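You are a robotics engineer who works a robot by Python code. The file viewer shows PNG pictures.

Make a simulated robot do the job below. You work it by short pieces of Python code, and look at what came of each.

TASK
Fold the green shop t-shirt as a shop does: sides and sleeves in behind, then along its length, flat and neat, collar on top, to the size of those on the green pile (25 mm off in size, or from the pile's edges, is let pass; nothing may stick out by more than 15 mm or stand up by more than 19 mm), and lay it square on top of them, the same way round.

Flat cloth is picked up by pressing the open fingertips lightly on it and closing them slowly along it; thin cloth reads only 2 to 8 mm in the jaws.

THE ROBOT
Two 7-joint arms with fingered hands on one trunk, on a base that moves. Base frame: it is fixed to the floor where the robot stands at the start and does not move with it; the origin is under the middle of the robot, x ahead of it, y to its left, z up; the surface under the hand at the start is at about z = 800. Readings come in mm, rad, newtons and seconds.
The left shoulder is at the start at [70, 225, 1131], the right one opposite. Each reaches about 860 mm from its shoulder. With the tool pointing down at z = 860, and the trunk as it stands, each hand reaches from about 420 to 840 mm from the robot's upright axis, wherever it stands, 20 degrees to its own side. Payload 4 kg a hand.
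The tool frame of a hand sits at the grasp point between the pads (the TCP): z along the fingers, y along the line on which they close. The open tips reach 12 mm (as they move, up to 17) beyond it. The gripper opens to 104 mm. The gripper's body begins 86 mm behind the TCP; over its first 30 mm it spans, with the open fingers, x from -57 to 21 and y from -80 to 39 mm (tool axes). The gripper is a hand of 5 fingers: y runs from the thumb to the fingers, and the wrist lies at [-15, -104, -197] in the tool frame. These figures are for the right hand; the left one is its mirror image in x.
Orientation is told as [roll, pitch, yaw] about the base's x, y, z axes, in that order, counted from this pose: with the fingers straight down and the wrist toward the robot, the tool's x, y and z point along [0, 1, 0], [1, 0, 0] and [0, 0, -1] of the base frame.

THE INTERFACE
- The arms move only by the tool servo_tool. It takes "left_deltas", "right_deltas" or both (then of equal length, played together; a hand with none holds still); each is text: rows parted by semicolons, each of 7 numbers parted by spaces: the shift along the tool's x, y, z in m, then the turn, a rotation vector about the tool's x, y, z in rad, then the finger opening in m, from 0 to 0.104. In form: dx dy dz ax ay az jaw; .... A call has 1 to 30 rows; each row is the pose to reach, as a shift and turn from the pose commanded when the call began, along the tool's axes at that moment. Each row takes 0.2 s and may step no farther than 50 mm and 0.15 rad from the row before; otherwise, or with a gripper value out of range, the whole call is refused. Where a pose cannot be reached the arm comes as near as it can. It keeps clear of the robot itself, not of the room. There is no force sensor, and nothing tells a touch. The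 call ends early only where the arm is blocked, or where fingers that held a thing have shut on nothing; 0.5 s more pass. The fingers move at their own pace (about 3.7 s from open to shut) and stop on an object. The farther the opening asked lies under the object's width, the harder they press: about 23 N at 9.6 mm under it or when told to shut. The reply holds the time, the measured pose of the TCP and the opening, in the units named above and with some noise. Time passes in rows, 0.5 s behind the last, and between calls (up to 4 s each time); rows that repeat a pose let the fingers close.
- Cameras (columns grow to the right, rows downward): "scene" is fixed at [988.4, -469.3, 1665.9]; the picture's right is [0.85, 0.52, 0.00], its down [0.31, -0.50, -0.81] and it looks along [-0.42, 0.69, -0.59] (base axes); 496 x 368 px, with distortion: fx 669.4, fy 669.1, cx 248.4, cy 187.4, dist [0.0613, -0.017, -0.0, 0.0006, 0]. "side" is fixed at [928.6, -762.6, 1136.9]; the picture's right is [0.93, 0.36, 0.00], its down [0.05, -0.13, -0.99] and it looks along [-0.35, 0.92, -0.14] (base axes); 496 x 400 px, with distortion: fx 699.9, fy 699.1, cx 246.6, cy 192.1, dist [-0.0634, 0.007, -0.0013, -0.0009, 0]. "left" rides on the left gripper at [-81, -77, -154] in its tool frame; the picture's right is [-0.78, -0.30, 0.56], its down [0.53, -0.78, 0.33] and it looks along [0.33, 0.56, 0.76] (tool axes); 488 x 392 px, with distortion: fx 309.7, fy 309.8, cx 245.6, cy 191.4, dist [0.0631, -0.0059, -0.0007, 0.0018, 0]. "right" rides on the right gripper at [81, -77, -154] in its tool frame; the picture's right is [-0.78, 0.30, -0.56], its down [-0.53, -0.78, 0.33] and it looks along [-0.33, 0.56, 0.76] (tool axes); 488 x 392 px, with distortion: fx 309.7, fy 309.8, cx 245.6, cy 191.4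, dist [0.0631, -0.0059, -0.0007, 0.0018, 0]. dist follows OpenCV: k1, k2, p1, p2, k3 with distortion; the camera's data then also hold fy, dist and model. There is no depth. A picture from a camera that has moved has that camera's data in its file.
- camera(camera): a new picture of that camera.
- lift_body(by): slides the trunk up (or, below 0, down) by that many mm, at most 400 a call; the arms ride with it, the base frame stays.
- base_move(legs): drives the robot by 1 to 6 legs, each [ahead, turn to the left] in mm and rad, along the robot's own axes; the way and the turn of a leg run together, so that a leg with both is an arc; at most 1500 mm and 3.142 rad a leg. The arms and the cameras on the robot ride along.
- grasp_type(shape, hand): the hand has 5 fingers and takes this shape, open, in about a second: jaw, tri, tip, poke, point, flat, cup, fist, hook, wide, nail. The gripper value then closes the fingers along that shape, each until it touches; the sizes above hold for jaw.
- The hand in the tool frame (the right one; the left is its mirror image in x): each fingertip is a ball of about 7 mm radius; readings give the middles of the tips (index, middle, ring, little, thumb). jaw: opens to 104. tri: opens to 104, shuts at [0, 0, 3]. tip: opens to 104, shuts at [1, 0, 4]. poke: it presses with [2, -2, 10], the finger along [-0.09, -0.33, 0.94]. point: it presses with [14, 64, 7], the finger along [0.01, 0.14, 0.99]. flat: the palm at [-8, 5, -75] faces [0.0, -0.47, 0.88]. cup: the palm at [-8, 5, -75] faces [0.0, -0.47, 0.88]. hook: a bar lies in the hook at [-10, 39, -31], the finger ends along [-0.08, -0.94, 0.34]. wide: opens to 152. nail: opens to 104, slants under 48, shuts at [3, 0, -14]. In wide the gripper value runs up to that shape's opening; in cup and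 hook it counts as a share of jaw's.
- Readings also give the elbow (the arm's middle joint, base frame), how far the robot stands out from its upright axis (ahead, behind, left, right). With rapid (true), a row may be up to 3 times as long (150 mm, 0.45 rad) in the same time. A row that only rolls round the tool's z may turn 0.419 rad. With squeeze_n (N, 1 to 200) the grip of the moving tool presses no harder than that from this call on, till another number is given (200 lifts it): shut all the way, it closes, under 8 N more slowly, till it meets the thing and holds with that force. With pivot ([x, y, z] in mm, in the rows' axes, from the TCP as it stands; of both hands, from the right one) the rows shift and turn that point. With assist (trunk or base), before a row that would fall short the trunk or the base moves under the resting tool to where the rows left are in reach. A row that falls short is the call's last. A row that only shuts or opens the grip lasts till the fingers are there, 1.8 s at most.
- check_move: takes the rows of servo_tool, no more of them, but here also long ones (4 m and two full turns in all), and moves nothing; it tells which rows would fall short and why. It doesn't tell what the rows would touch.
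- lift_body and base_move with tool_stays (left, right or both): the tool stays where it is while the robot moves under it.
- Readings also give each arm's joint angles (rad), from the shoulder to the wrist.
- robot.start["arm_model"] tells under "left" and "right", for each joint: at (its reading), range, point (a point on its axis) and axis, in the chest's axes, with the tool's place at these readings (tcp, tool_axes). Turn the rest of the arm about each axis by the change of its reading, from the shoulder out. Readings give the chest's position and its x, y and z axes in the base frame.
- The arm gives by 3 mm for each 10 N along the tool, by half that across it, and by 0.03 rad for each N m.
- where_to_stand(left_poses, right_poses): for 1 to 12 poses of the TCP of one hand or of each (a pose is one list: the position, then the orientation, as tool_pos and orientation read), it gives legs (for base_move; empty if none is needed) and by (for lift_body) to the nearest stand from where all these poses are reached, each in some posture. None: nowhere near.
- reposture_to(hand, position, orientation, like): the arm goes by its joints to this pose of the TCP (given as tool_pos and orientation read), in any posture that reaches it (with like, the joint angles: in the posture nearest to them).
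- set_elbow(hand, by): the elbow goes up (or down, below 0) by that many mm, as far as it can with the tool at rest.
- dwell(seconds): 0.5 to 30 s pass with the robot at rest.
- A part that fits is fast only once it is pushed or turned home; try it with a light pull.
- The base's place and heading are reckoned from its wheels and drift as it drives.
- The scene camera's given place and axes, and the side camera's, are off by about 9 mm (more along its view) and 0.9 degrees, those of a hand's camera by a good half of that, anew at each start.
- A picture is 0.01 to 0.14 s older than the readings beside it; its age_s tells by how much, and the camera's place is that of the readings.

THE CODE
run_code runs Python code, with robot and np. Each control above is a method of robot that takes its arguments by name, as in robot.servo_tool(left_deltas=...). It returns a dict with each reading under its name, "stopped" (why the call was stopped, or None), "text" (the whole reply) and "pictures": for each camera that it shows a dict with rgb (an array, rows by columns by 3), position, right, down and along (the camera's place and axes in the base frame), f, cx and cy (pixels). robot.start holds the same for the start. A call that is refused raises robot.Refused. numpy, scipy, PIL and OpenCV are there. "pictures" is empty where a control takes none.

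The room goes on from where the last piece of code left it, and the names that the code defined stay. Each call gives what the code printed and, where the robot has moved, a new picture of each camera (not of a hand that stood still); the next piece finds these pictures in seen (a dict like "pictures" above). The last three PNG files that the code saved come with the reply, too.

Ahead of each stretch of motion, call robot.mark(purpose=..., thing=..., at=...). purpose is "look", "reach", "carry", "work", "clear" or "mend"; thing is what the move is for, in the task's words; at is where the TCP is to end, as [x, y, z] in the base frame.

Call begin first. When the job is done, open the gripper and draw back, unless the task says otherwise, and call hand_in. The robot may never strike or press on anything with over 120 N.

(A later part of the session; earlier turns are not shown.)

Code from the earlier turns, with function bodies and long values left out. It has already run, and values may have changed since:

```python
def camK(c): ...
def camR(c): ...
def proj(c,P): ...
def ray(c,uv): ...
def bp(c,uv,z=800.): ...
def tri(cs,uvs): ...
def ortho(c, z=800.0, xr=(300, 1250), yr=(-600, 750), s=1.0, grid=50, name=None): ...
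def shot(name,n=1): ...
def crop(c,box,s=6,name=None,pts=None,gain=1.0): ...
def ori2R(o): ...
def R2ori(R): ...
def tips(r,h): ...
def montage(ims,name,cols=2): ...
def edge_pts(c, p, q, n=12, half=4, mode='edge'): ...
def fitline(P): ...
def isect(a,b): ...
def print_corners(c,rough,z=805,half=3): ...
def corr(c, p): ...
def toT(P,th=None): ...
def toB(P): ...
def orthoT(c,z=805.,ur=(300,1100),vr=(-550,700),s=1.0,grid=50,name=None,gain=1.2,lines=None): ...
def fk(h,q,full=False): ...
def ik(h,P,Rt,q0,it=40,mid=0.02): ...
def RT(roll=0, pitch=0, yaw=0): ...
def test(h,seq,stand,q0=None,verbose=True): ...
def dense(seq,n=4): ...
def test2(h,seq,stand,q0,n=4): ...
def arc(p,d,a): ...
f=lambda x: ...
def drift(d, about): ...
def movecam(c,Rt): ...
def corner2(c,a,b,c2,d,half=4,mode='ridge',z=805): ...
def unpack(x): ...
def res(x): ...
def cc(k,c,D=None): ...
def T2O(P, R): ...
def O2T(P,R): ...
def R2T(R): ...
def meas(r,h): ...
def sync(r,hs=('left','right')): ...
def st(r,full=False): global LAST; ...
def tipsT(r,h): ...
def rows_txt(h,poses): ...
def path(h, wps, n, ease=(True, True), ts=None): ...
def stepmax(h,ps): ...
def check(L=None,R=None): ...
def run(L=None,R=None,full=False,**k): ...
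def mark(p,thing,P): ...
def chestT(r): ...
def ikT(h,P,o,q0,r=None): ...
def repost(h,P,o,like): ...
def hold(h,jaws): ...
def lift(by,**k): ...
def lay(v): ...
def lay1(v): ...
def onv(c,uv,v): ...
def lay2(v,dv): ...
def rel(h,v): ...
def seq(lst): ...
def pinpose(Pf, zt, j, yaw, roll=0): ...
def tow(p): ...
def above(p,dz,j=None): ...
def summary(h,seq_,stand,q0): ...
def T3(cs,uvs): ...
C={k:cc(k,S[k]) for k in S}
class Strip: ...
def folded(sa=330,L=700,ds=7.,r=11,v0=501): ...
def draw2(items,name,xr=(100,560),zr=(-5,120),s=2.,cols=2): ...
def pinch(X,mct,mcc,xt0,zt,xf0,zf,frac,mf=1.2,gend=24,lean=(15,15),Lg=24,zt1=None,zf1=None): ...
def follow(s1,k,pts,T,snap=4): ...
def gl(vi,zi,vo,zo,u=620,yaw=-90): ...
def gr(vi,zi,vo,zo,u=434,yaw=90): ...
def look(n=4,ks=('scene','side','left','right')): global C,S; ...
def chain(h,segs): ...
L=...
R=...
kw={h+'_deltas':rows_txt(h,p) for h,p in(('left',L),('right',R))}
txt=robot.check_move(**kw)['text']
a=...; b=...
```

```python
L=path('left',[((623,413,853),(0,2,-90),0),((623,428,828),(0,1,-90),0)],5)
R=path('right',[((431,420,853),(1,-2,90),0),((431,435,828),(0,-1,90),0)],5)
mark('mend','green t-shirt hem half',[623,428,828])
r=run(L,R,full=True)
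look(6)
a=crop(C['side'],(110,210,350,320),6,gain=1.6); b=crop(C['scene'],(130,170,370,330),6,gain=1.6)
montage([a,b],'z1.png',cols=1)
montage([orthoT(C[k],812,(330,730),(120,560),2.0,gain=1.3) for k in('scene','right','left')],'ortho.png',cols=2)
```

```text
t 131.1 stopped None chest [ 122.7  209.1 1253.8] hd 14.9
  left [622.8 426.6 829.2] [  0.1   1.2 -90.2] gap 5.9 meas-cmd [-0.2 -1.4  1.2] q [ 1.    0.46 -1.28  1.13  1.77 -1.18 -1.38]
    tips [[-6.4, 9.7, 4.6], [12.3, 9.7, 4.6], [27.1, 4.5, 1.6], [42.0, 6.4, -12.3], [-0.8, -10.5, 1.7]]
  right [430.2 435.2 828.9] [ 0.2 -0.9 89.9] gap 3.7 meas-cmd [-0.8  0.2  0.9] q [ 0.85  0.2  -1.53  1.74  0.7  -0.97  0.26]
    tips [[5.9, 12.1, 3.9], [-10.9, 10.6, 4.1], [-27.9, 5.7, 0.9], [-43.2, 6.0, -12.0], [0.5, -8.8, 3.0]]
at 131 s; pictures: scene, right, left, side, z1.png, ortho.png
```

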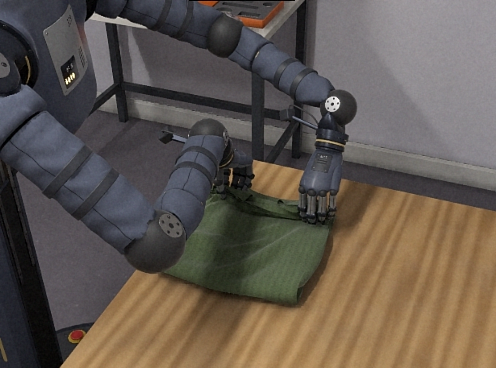

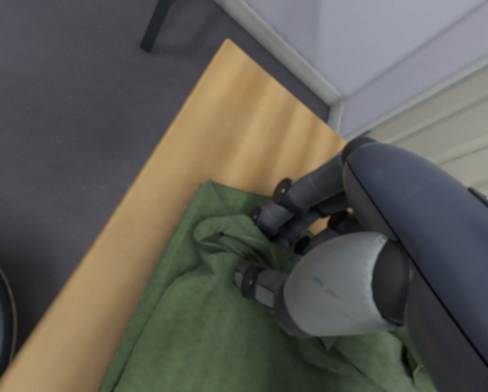

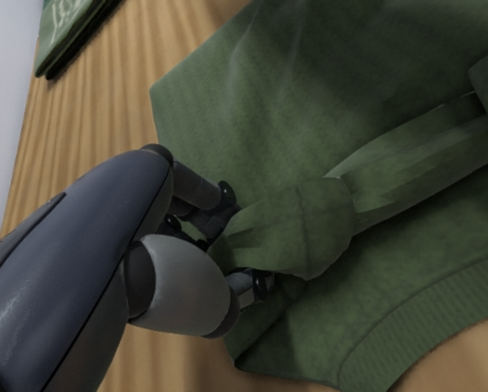

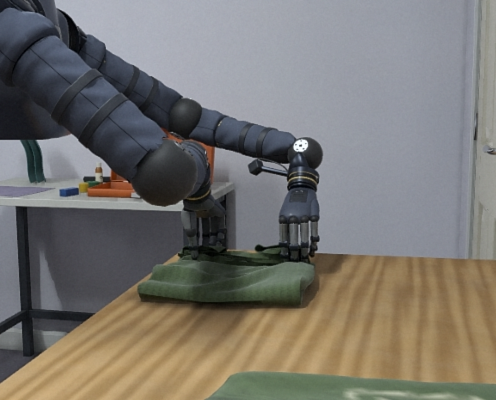

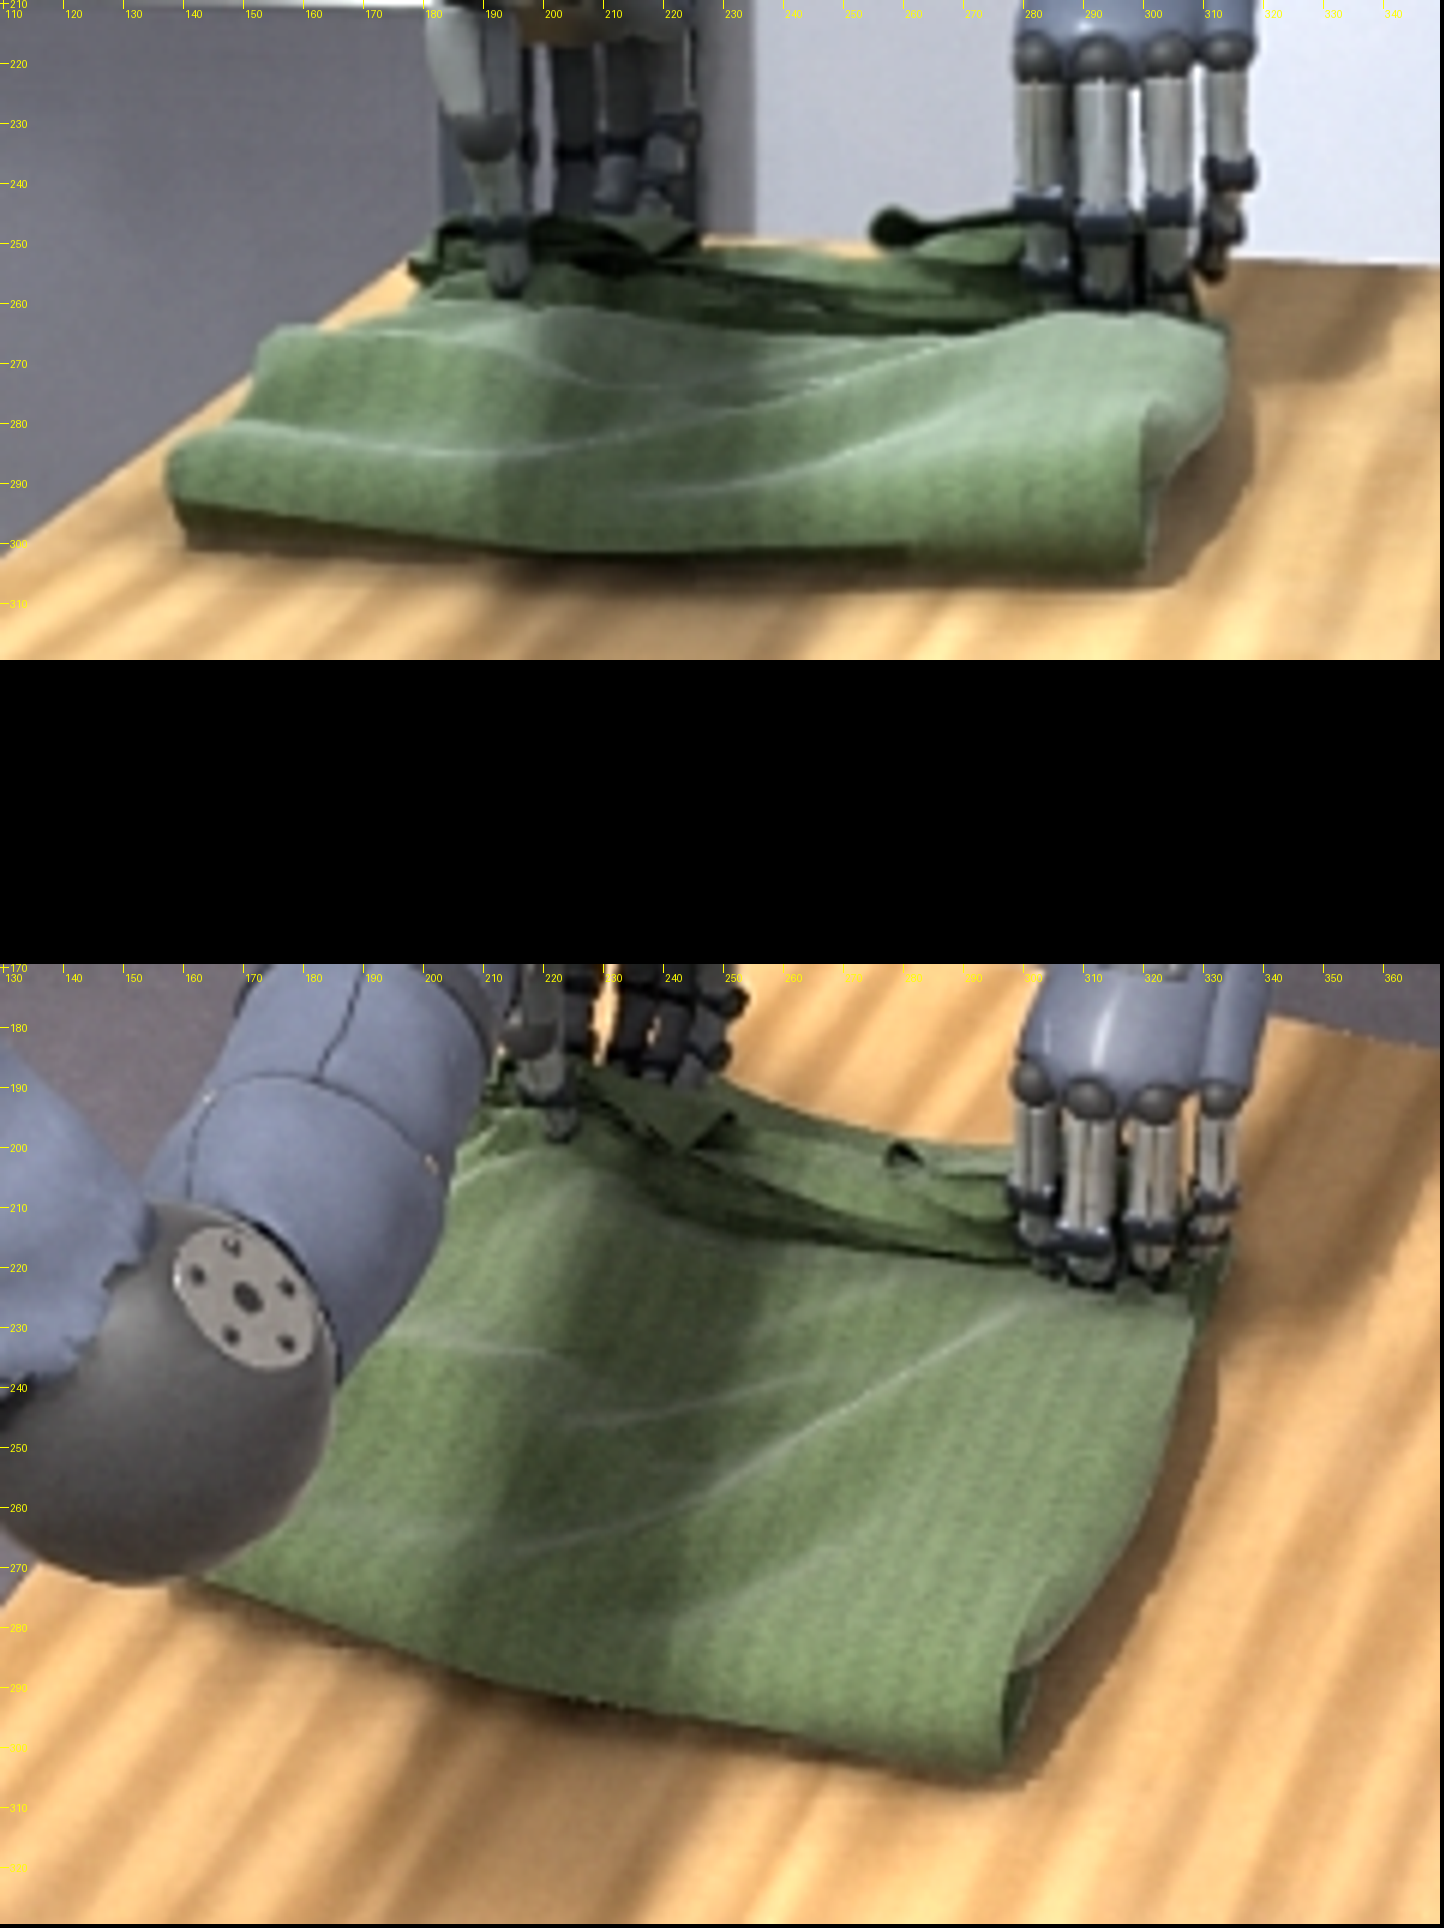

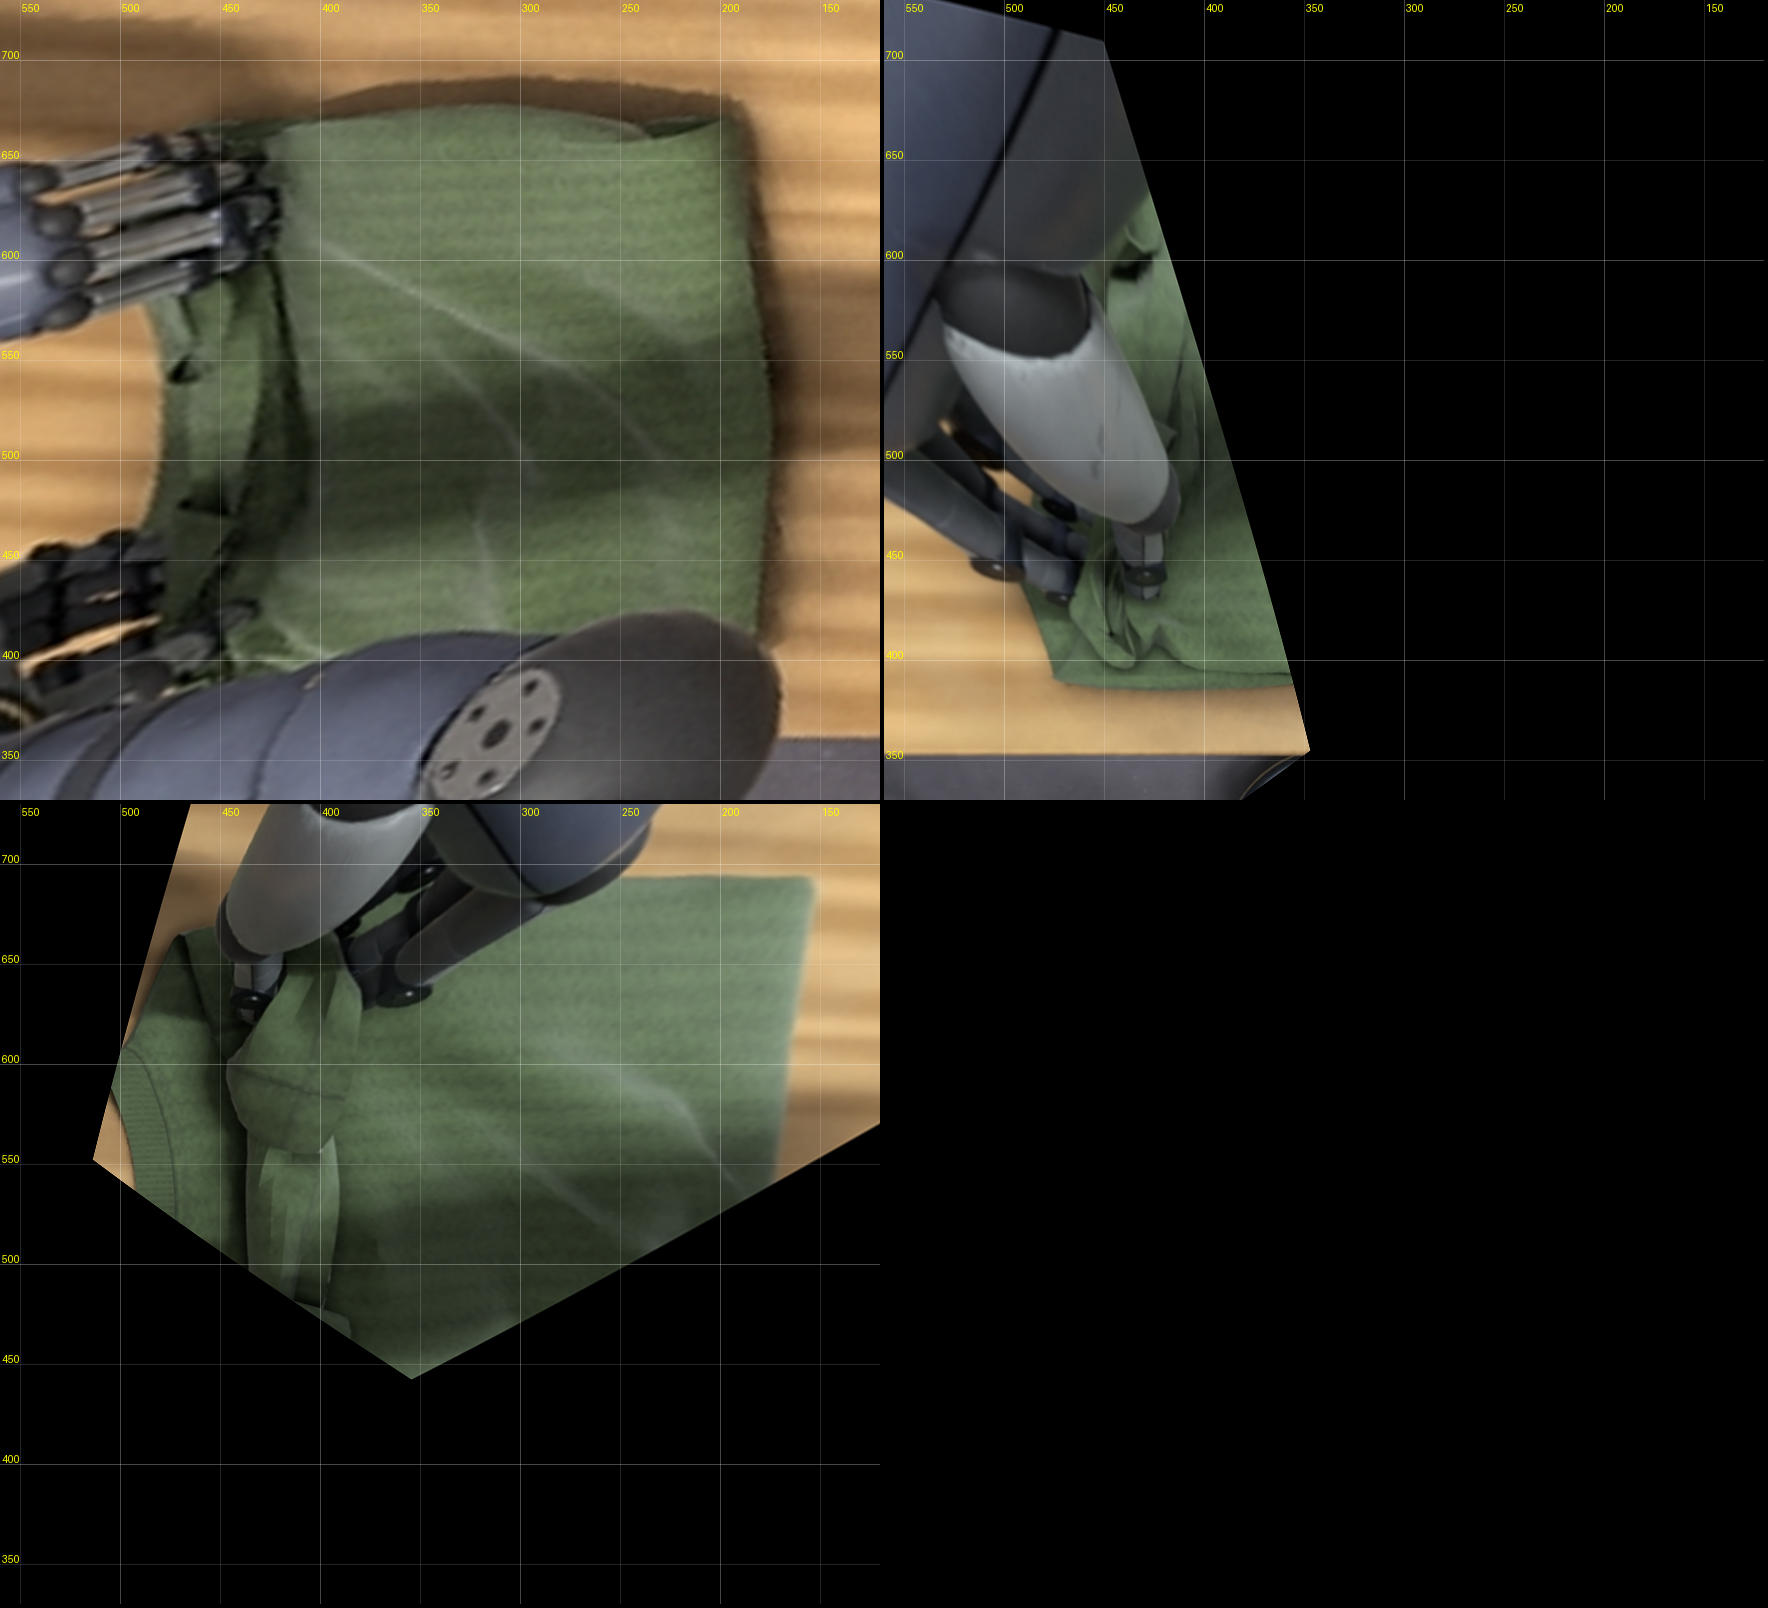

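```python
vi=[418,419,422,428,437,448,460,470]; zi=[825,826,828,831,833,834,834,833]; jj=[14,20,26,32,38,44,50,55]; zo=[826.5,829,833,839,844,848,851,853]
L=[gl(a,b,a+j+14,c,u=623) for a,b,j,c in zip(vi,zi,jj,zo)]
R=[gr(a+8,b+1,a+8+j+14,c,u=432) for a,b,j,c in zip(vi,zi,jj,zo)]
for p in L+R: print(p[0].round(1),R2T(p[1]).round(1),p[2])
kw={h+'_deltas':rows_txt(h,p) for h,p in(('left',L),('right',R))}
txt=robot.check_move(**kw)['text']; print(txt[:60],stepmax('left',L),stepmax('right',R))
def views(box1=(110,210,350,320),box2=(130,150,370,330)):
    look(6)
    a=crop(C['side'],box1,6,gain=1.6); b=crop(C['scene'],box2,6,gain=1.6)
    montage([a,b],'z1.png',cols=1)
    montage([crop(C['left'],(100,100,488,392),3,gain=1.7),crop(C['right'],(0,100,388,392),3,gain=1.7)],'z2.png',cols=1)
if txt.startswith('every row'):
    mark('work','green t-shirt hem',L[-1][0])
    r=run(L,R); views()
    for h in('left','right'): print(tipsT(r,h).round(1))
```

```text
[623.  432.  829.1] [  0.    0.5 -90. ] 14.0
[623.  435.8 831. ] [  0.   -2.7 -90. ] 20.0
[623.  441.5 834. ] [  0.   -5.2 -90. ] 26.0
[623.  450.2 838.5] [  0.   -8.2 -90. ] 32.0
[623.  461.8 841.9] [  0.  -10.6 -90. ] 38.0
[623.  475.4 844.4] [  0.  -12.5 -90. ] 44.0
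[623.  490.  845.9] [  0.  -14.1 -90. ] 50.0
[623.  502.1 846.3] [  0.  -15.6 -90. ] 55.0
[432.  439.7 829.6] [ 0.   4.6 90. ] 14.0
[432.  443.7 831.5] [ 0.   5.7 90. ] 20.0
[432.  449.6 834.5] [ 0.   7.8 90. ] 26.0
[432.  458.6 838.9] [ 0.  10.5 90. ] 32.0
[432.  470.7 842.4] [ 0.  12.7 90. ] 38.0
[432.  484.9 844.9] [ 0.  14.4 90. ] 44.0
[432.  500.1 846.3] [-0.  15.8 90. ] 50.0
[432.  512.8 846.8] [ 0.  17.2 90. ] 55.0
every row is in reach
left fingertips at the last pose, as n (np.float64(14.690162696593253), np.float64(0.056362057479872926)) (np.float64(15.269476173912102), np.float64(0.09825547568062641))
t 133.3 stopped None chest [ 122.9  209.7 1253.3] hd 14.9
  left [623.4 502.6 846.9] [  0.3 -15.4 -90.1] gap 53.3 meas-cmd [0.4 0.5 0.6] q [ 1.13  0.53 -1.4   1.22  1.6  -1.24 -1.24]
  right [431.4 513.2 847.4] [-0.1 17.3 90.1] gap 56.6 meas-cmd [-0.6  0.4  0.6] q [ 0.77  0.13 -1.49  1.62  0.58 -0.64  0.24]
[[617.6 470.7 834.6]
 [634.5 470.1 834.1]
 [651.8 468.4 838. ]
 [665.8 463.6 848.6]
 [623.3 536.8 853.1]]
[[425.2 547.5 854.1]
 [442.8 547.1 853.7]
 [458.5 547.3 857.8]
 [473.8 544.9 870.3]
 [432.  476.2 832.4]]
at 134 s; pictures: scene, right, left, side, z2.png
```

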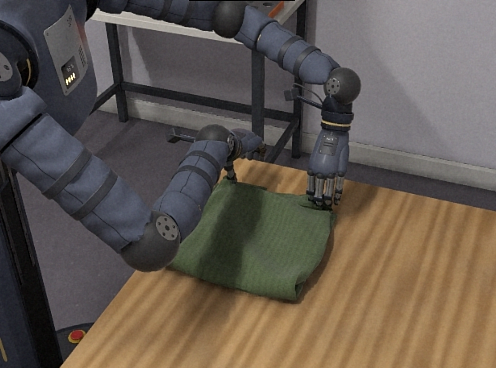

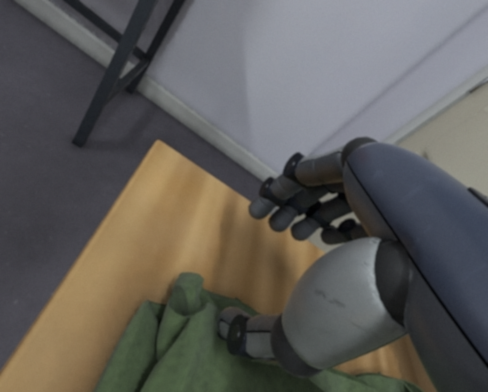

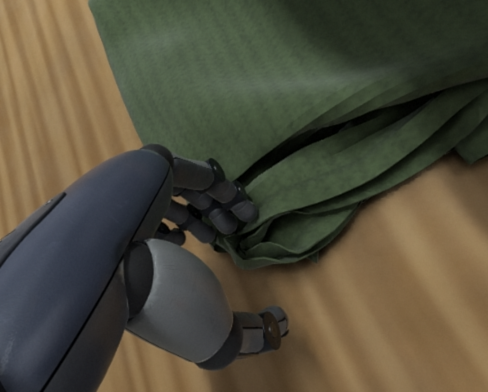

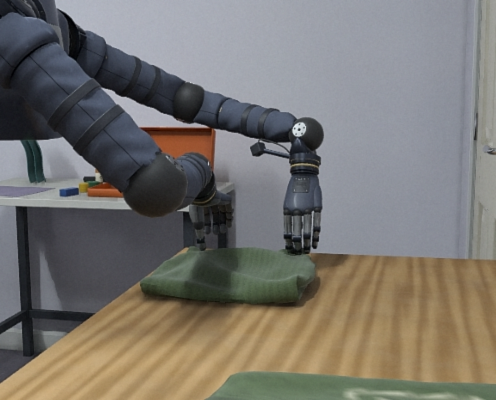

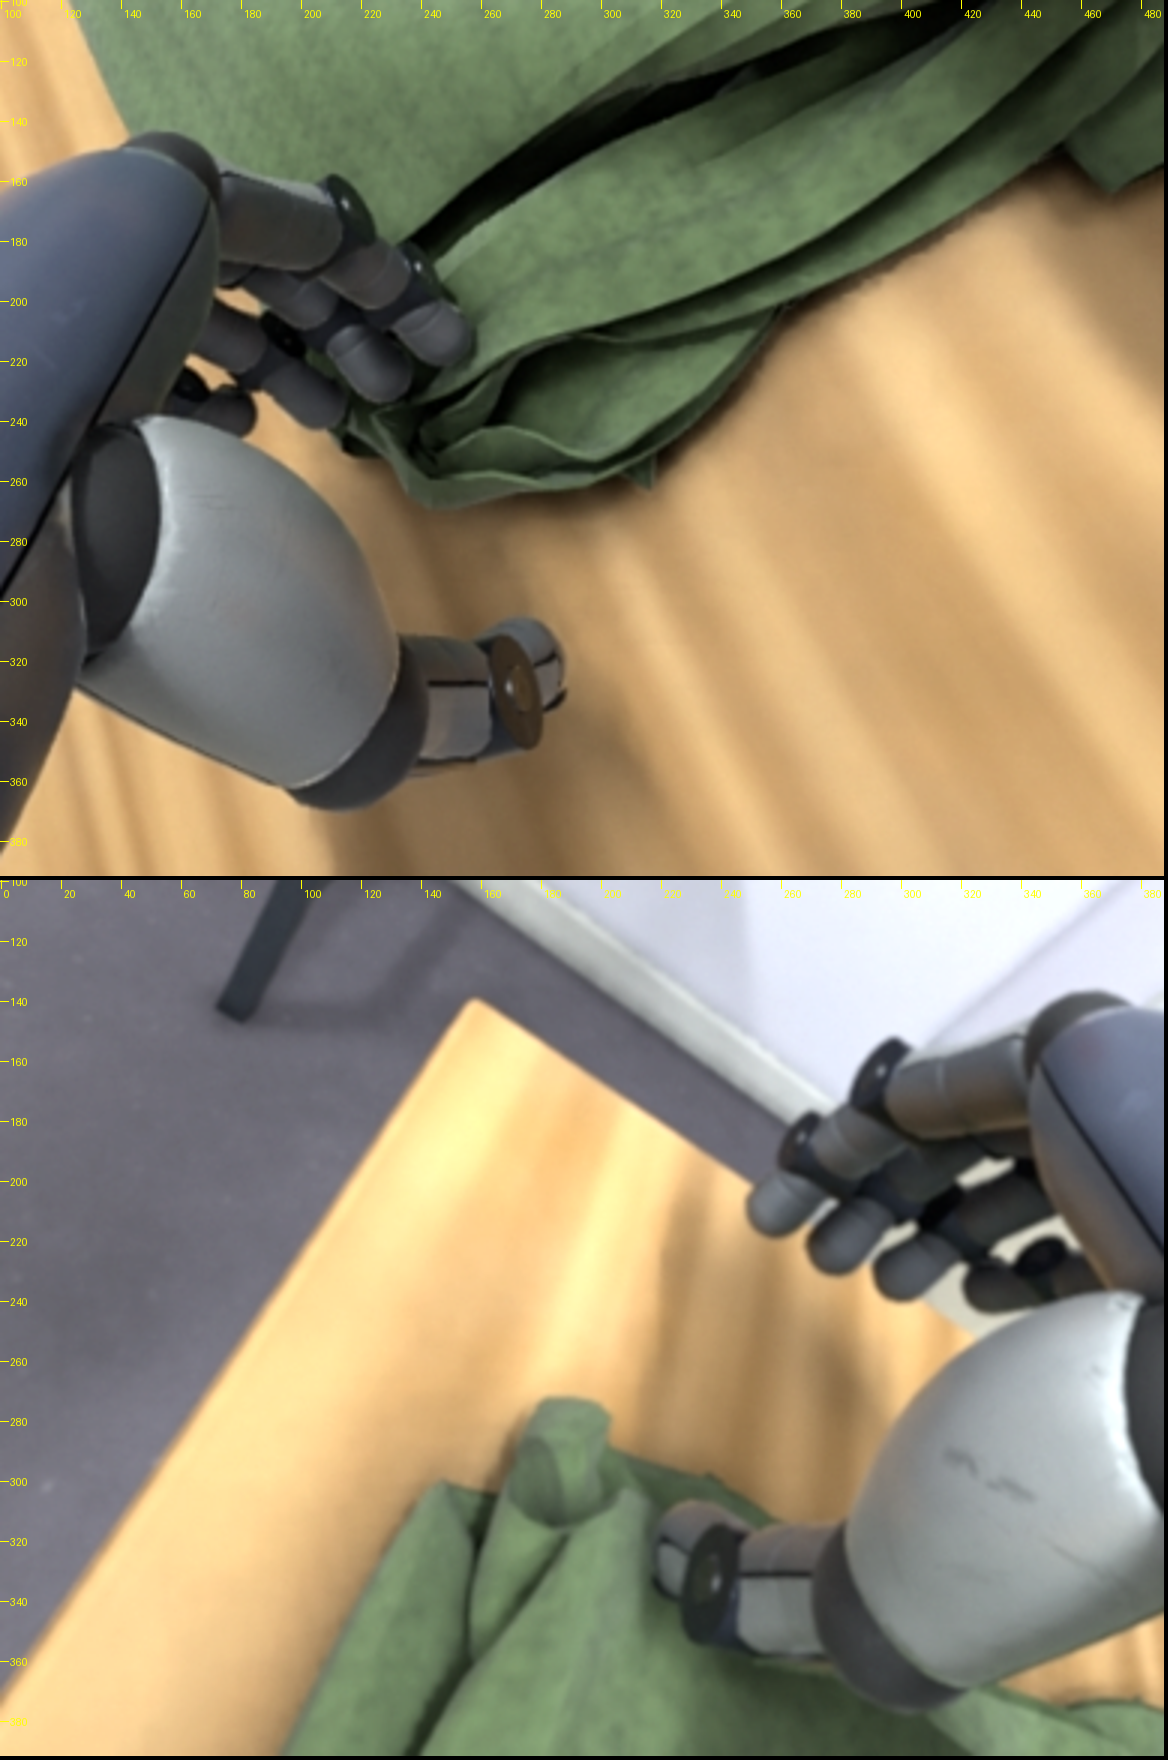

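```python
def views(box1=(110,215,350,315),box2=(130,160,370,320),n=6):
    look(n)
    a=crop(C['side'],box1,6,gain=1.6); b=crop(C['scene'],box2,6,gain=1.6)
    montage([a,b],'z1.png',cols=1)
    montage([crop(C['left'],(100,60,488,392),3,gain=1.7),crop(C['right'],(0,100,488,392),3,gain=1.7)],'z2.png',cols=1)
views()
montage([orthoT(C[k],815,(330,730),(120,580),2.0,gain=1.5) for k in('scene','right','left')],'ortho.png',cols=2)
```

```text
at 134 s; pictures: z1.png, z2.png, ortho.png
```

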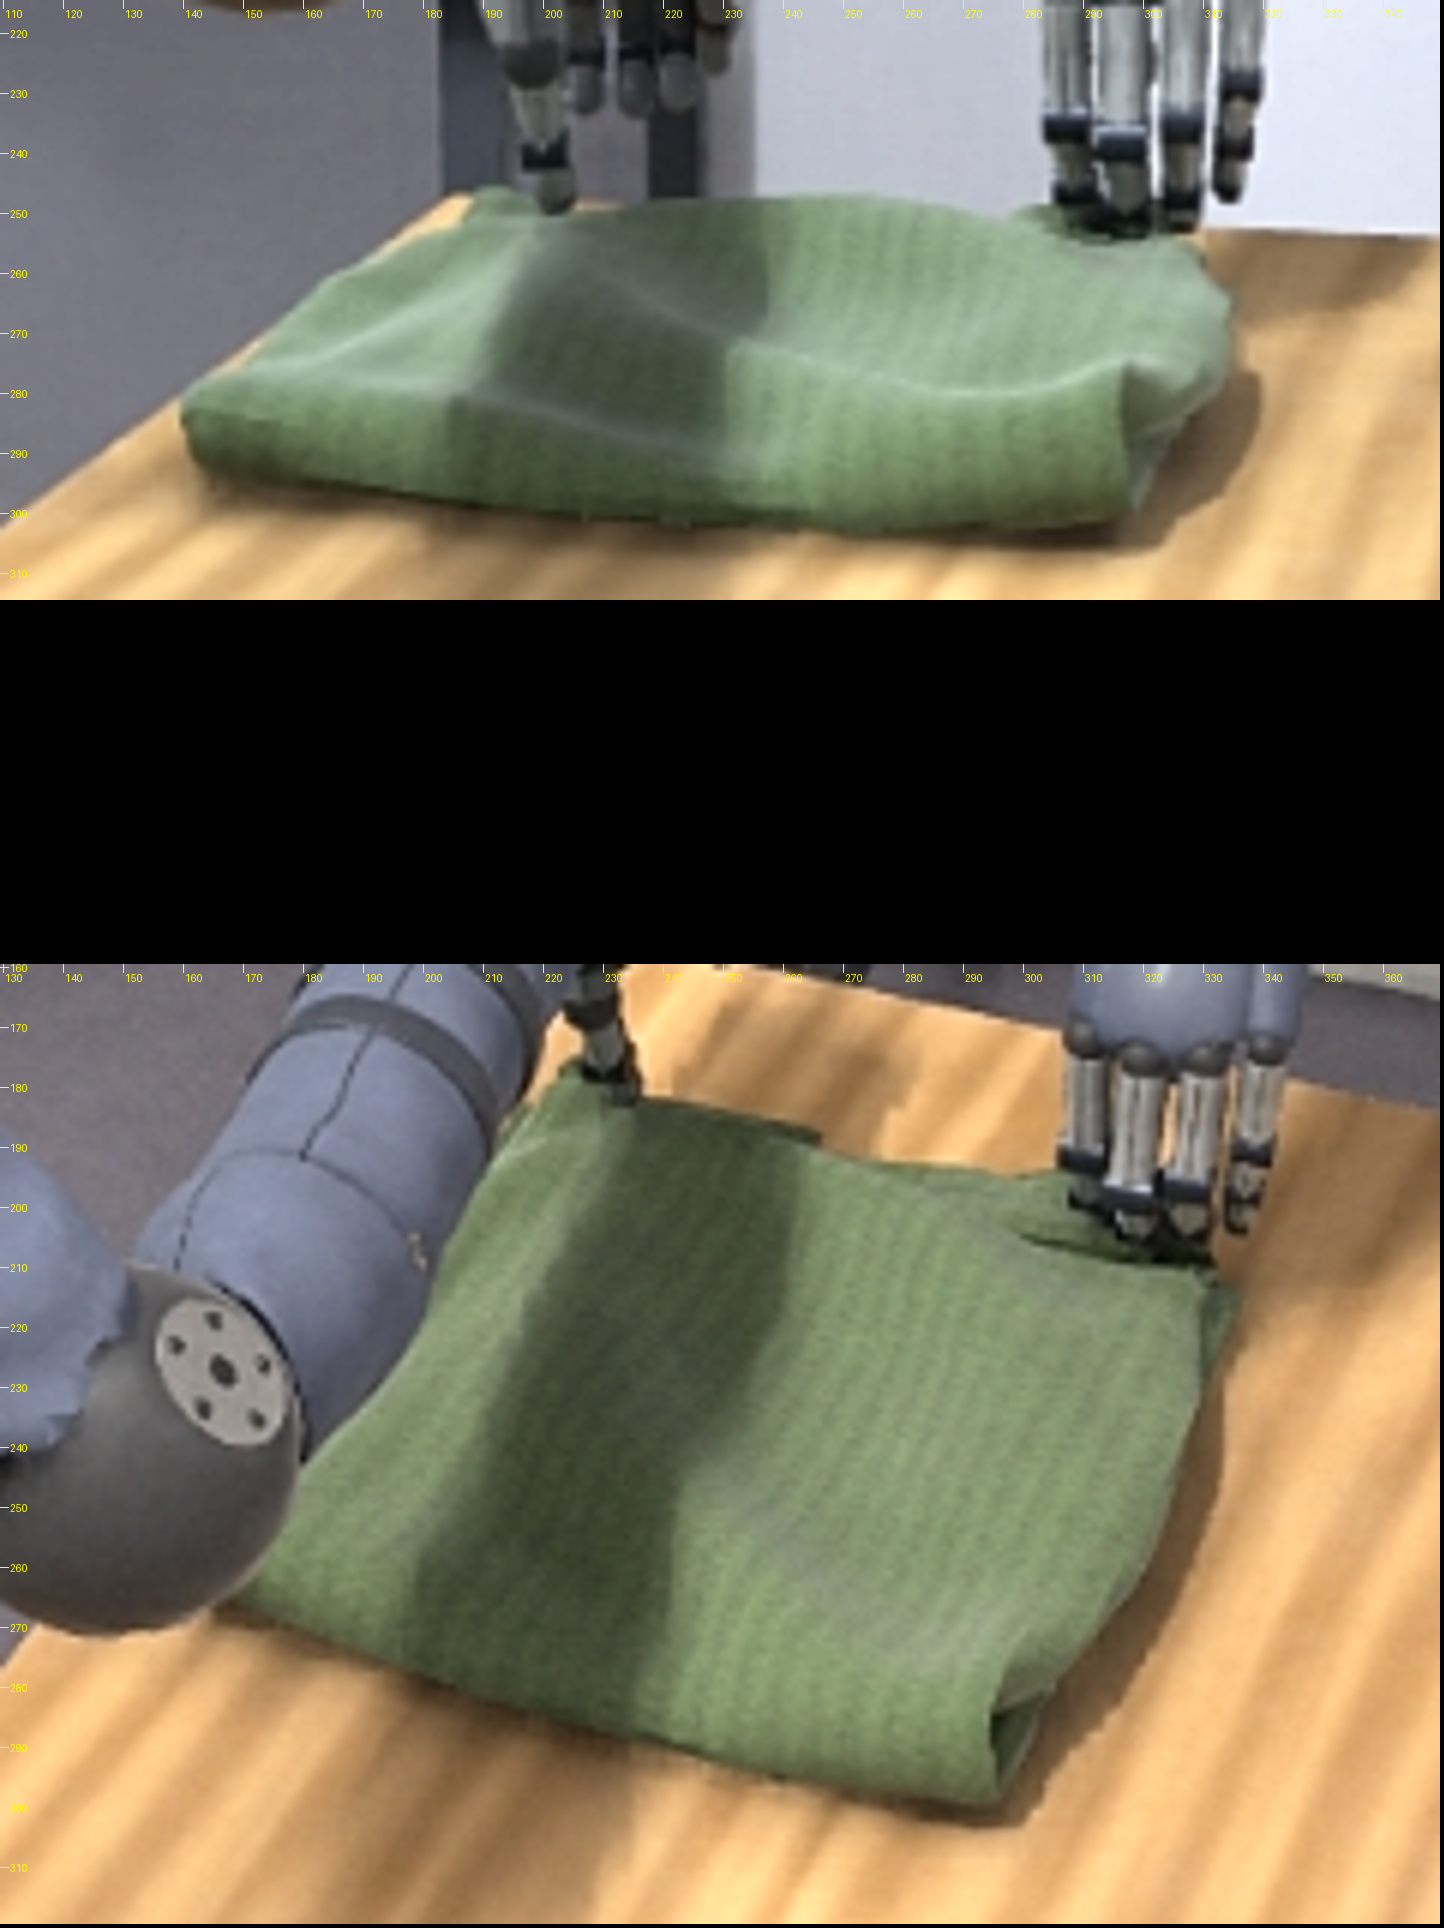

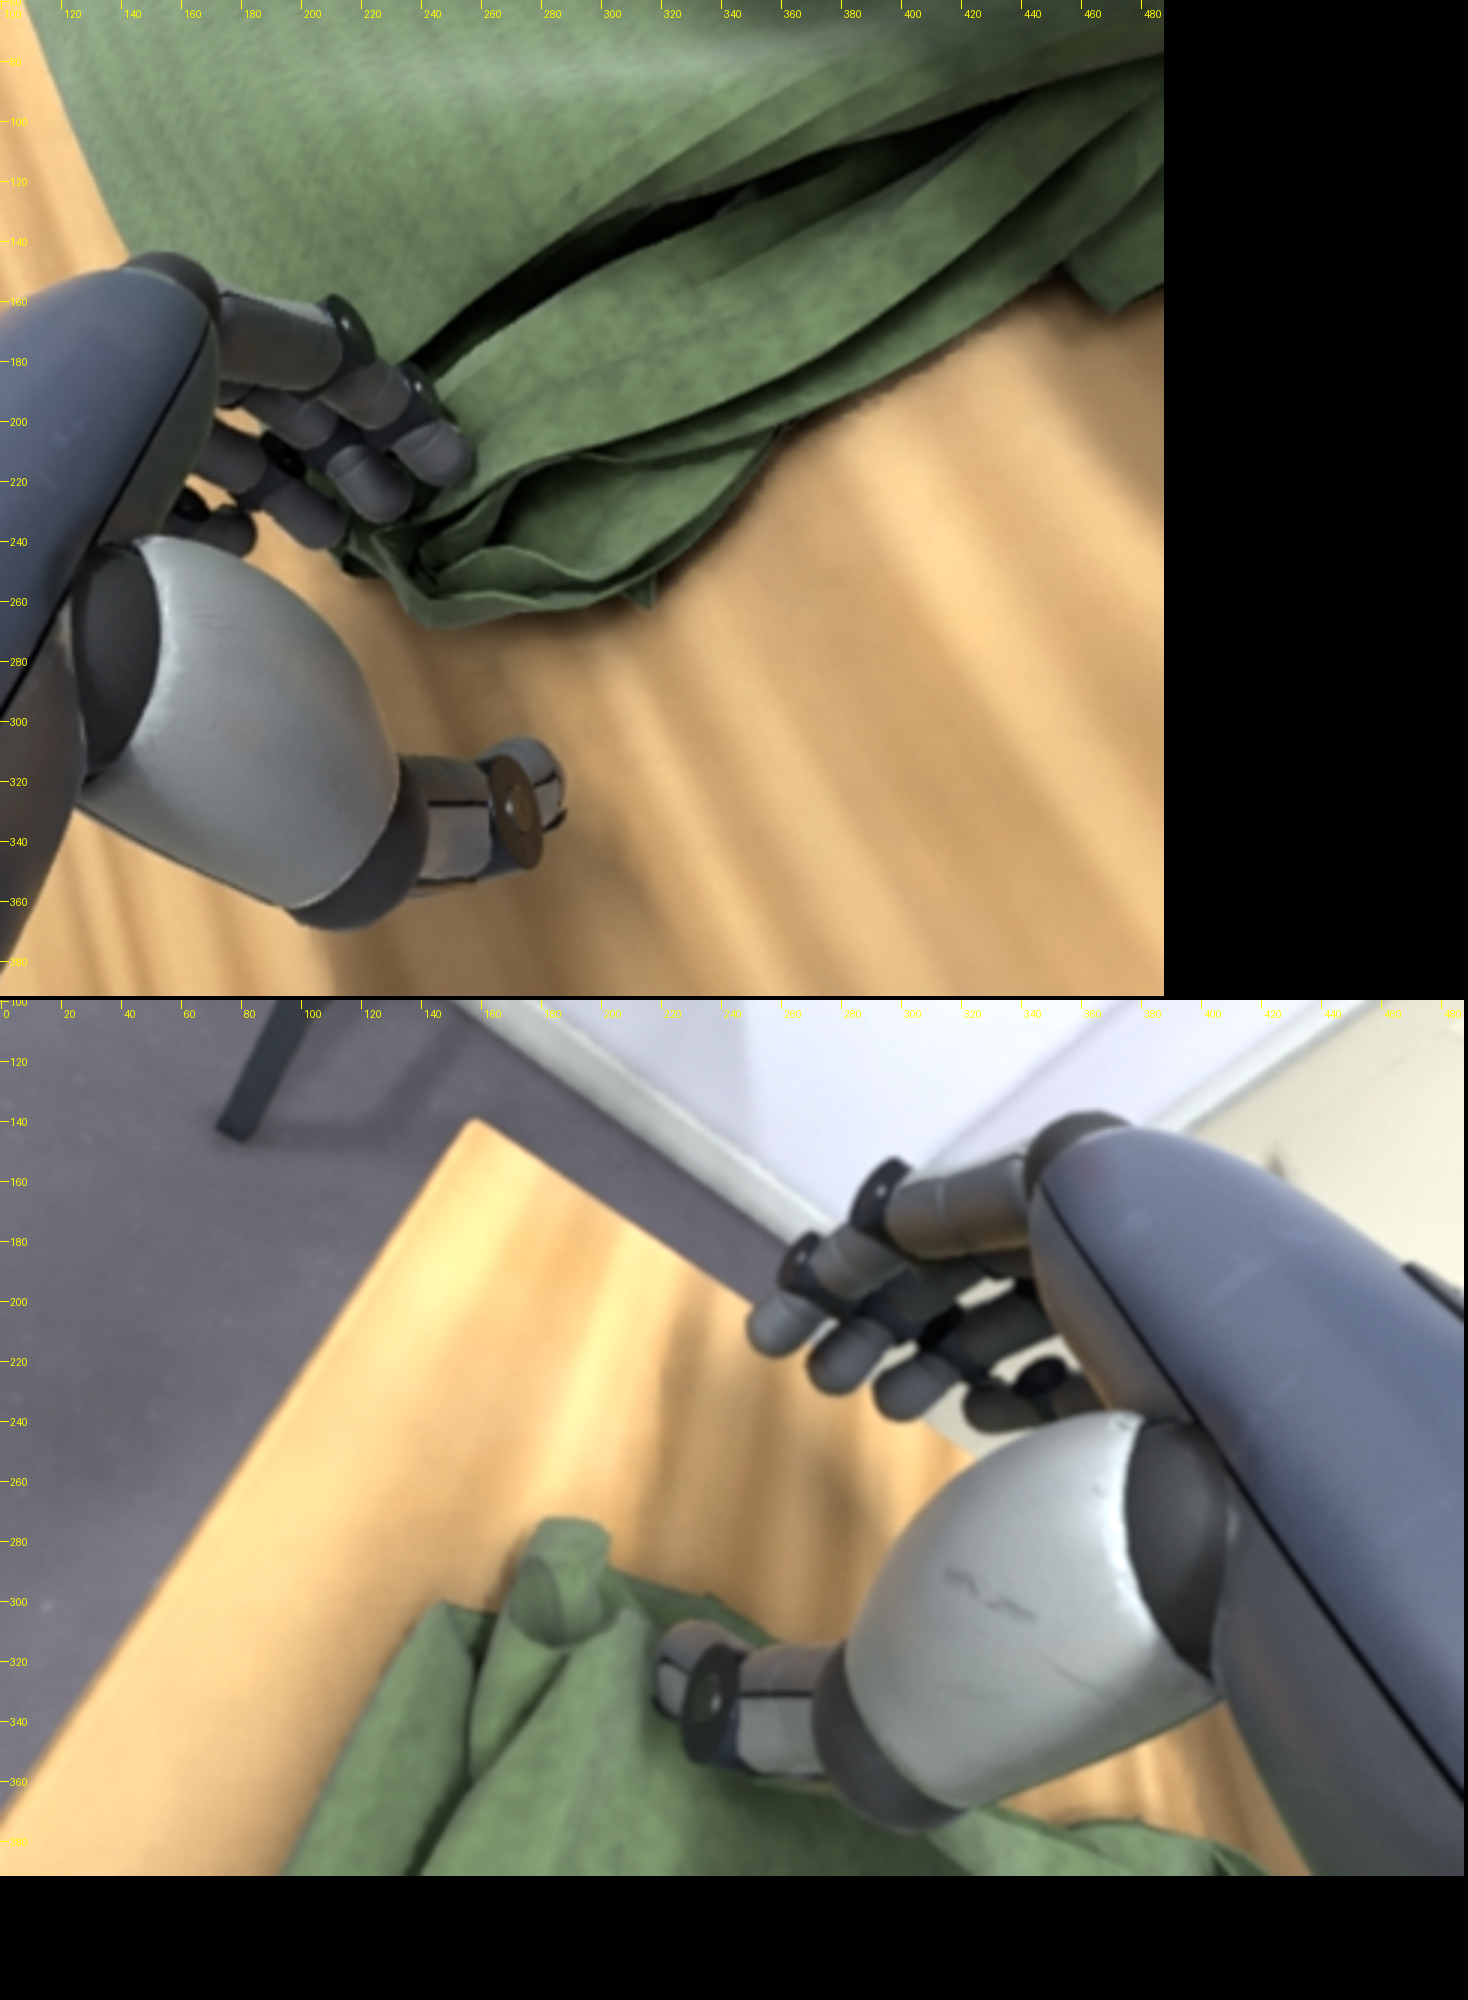

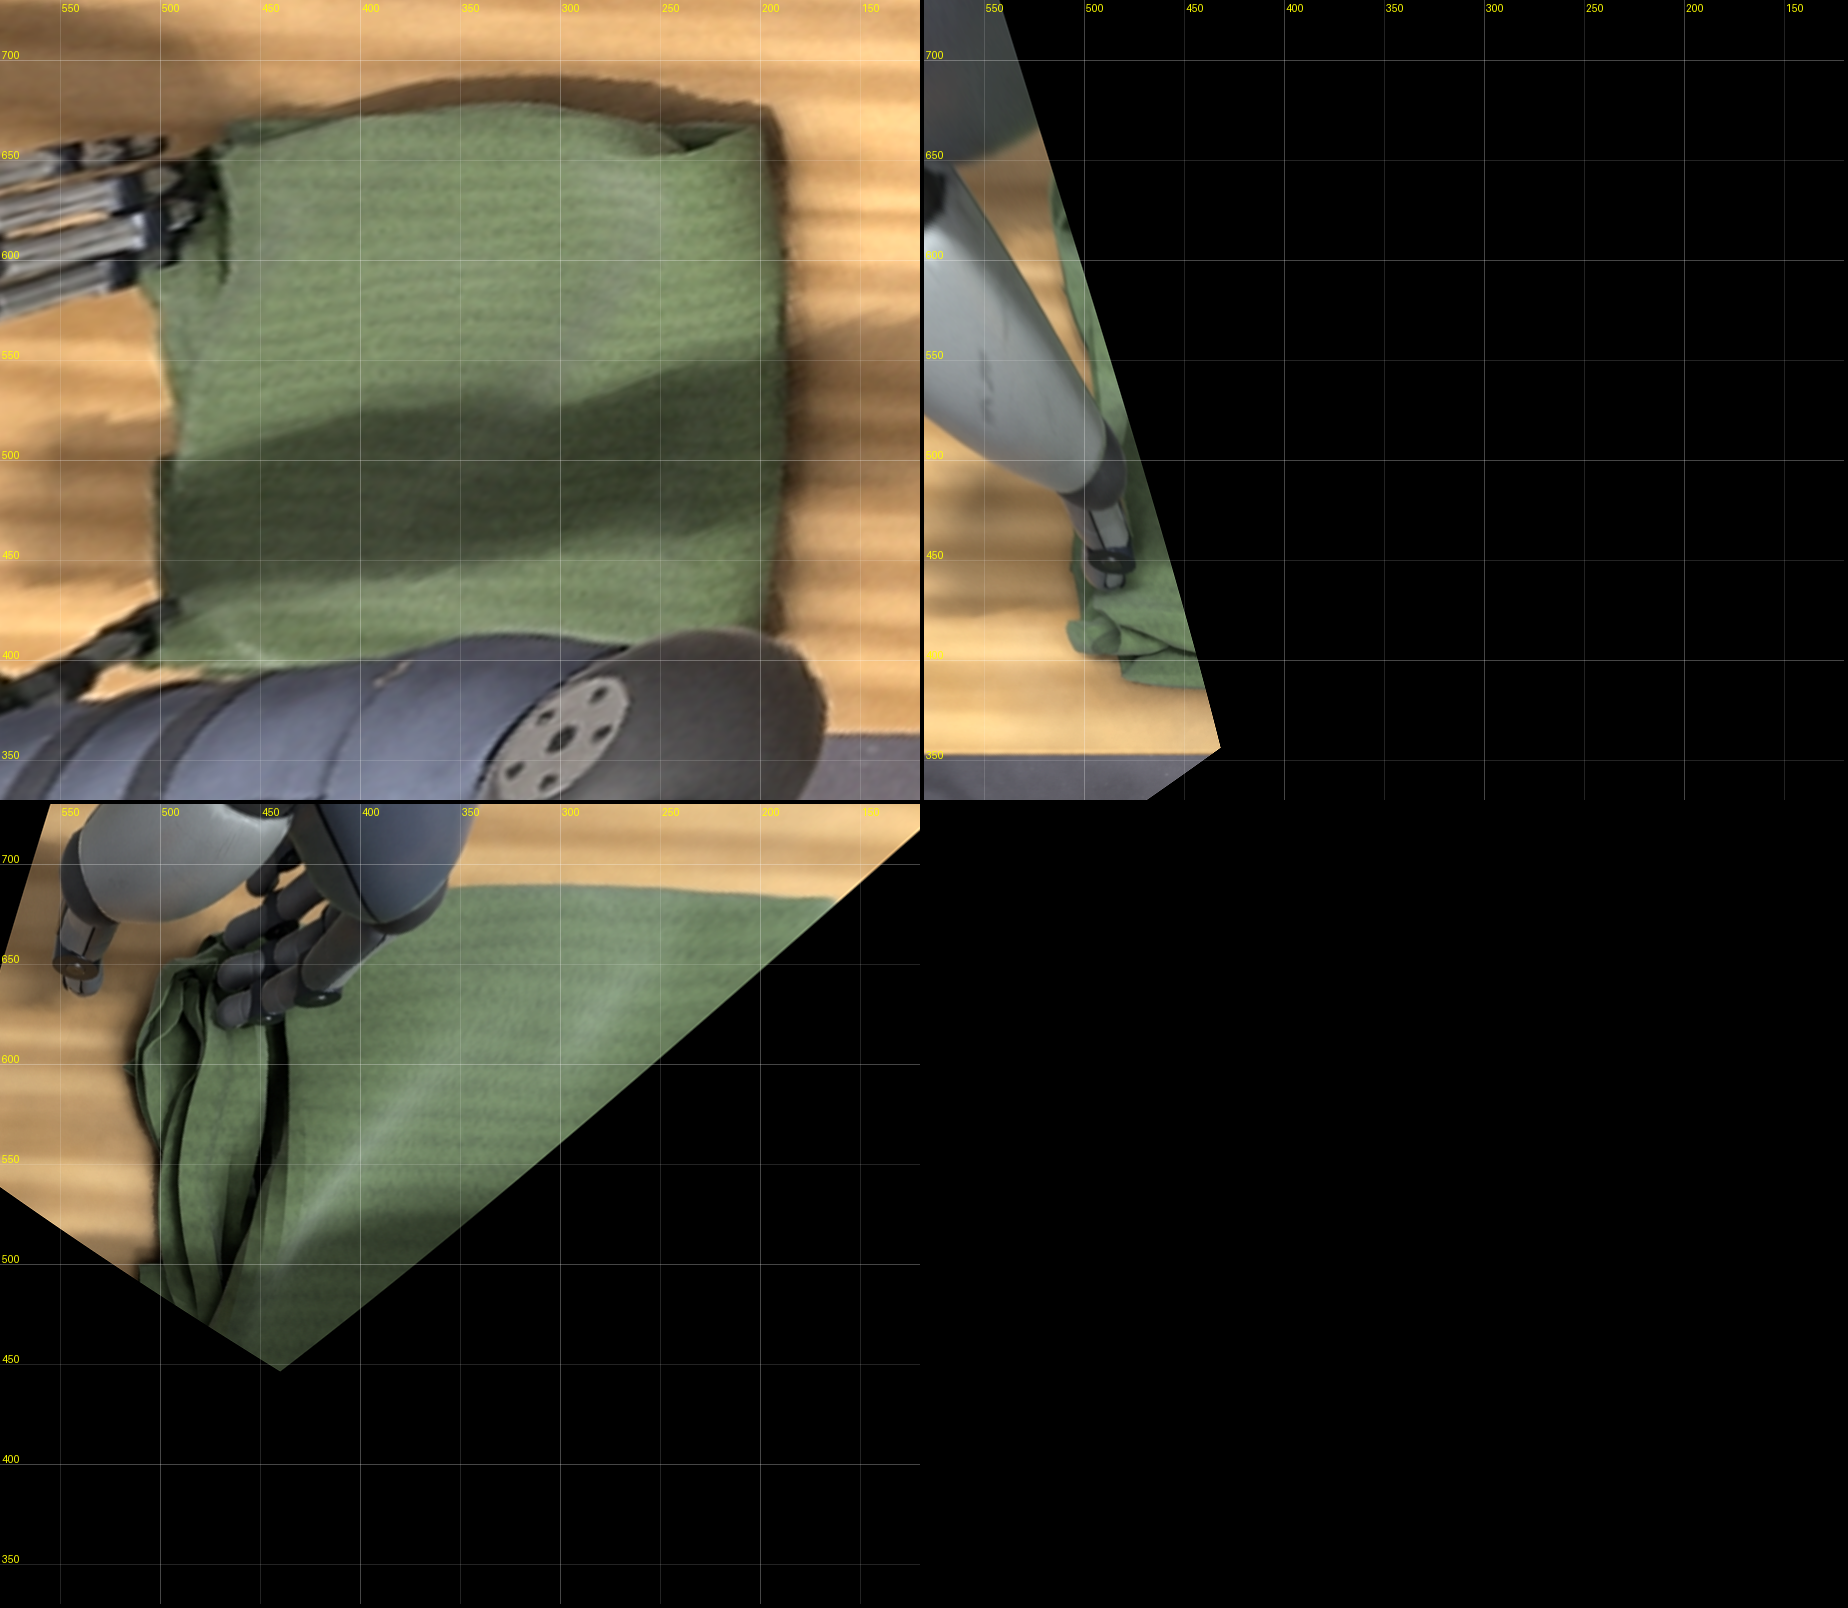

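```python
PL=gl(413,817,468,814,u=614); PR=gr(434,817,492,814,u=436)
L=path('left',[((621,497,872),(0,-8,-90),48),((615,455,880),(0,3,-90),PL[2])],6)
R=path('right',[((433,508,874),(0,10,90),50),((436,472,880),(0,0,90),PR[2])],6)
mark('reach','green t-shirt hem',PL[0])
r=run(L,R); look(8)
montage([crop(C['left'],(188,130,488,392),4,gain=2.0),crop(C['right'],(100,180,400,392),4,gain=1.8)],'z2.png',cols=1)
montage([orthoT(C[k],820,(370,700),(380,560),3.0,gain=1.7) for k in('scene','right','left')],'ortho.png',cols=3)
```

```text
t 135.8 stopped None chest [ 123.1  209.8 1253.3] hd 14.9
  left [616.  454.4 880.1] [  0.3   3.1 -90.2] gap 40.0 meas-cmd [ 1.  -0.6  0.1] q [ 1.04  0.56 -1.24  1.24  1.83 -1.25 -1.36]
  right [435.9 472.5 880.3] [ 0.1 -0.1 89.8] gap 44.4 meas-cmd [-0.1  0.5  0.3] q [ 0.94  0.1  -1.48  1.72  0.78 -1.04  0.29]
at 136 s; pictures: scene, right, left, side, ortho.png
```

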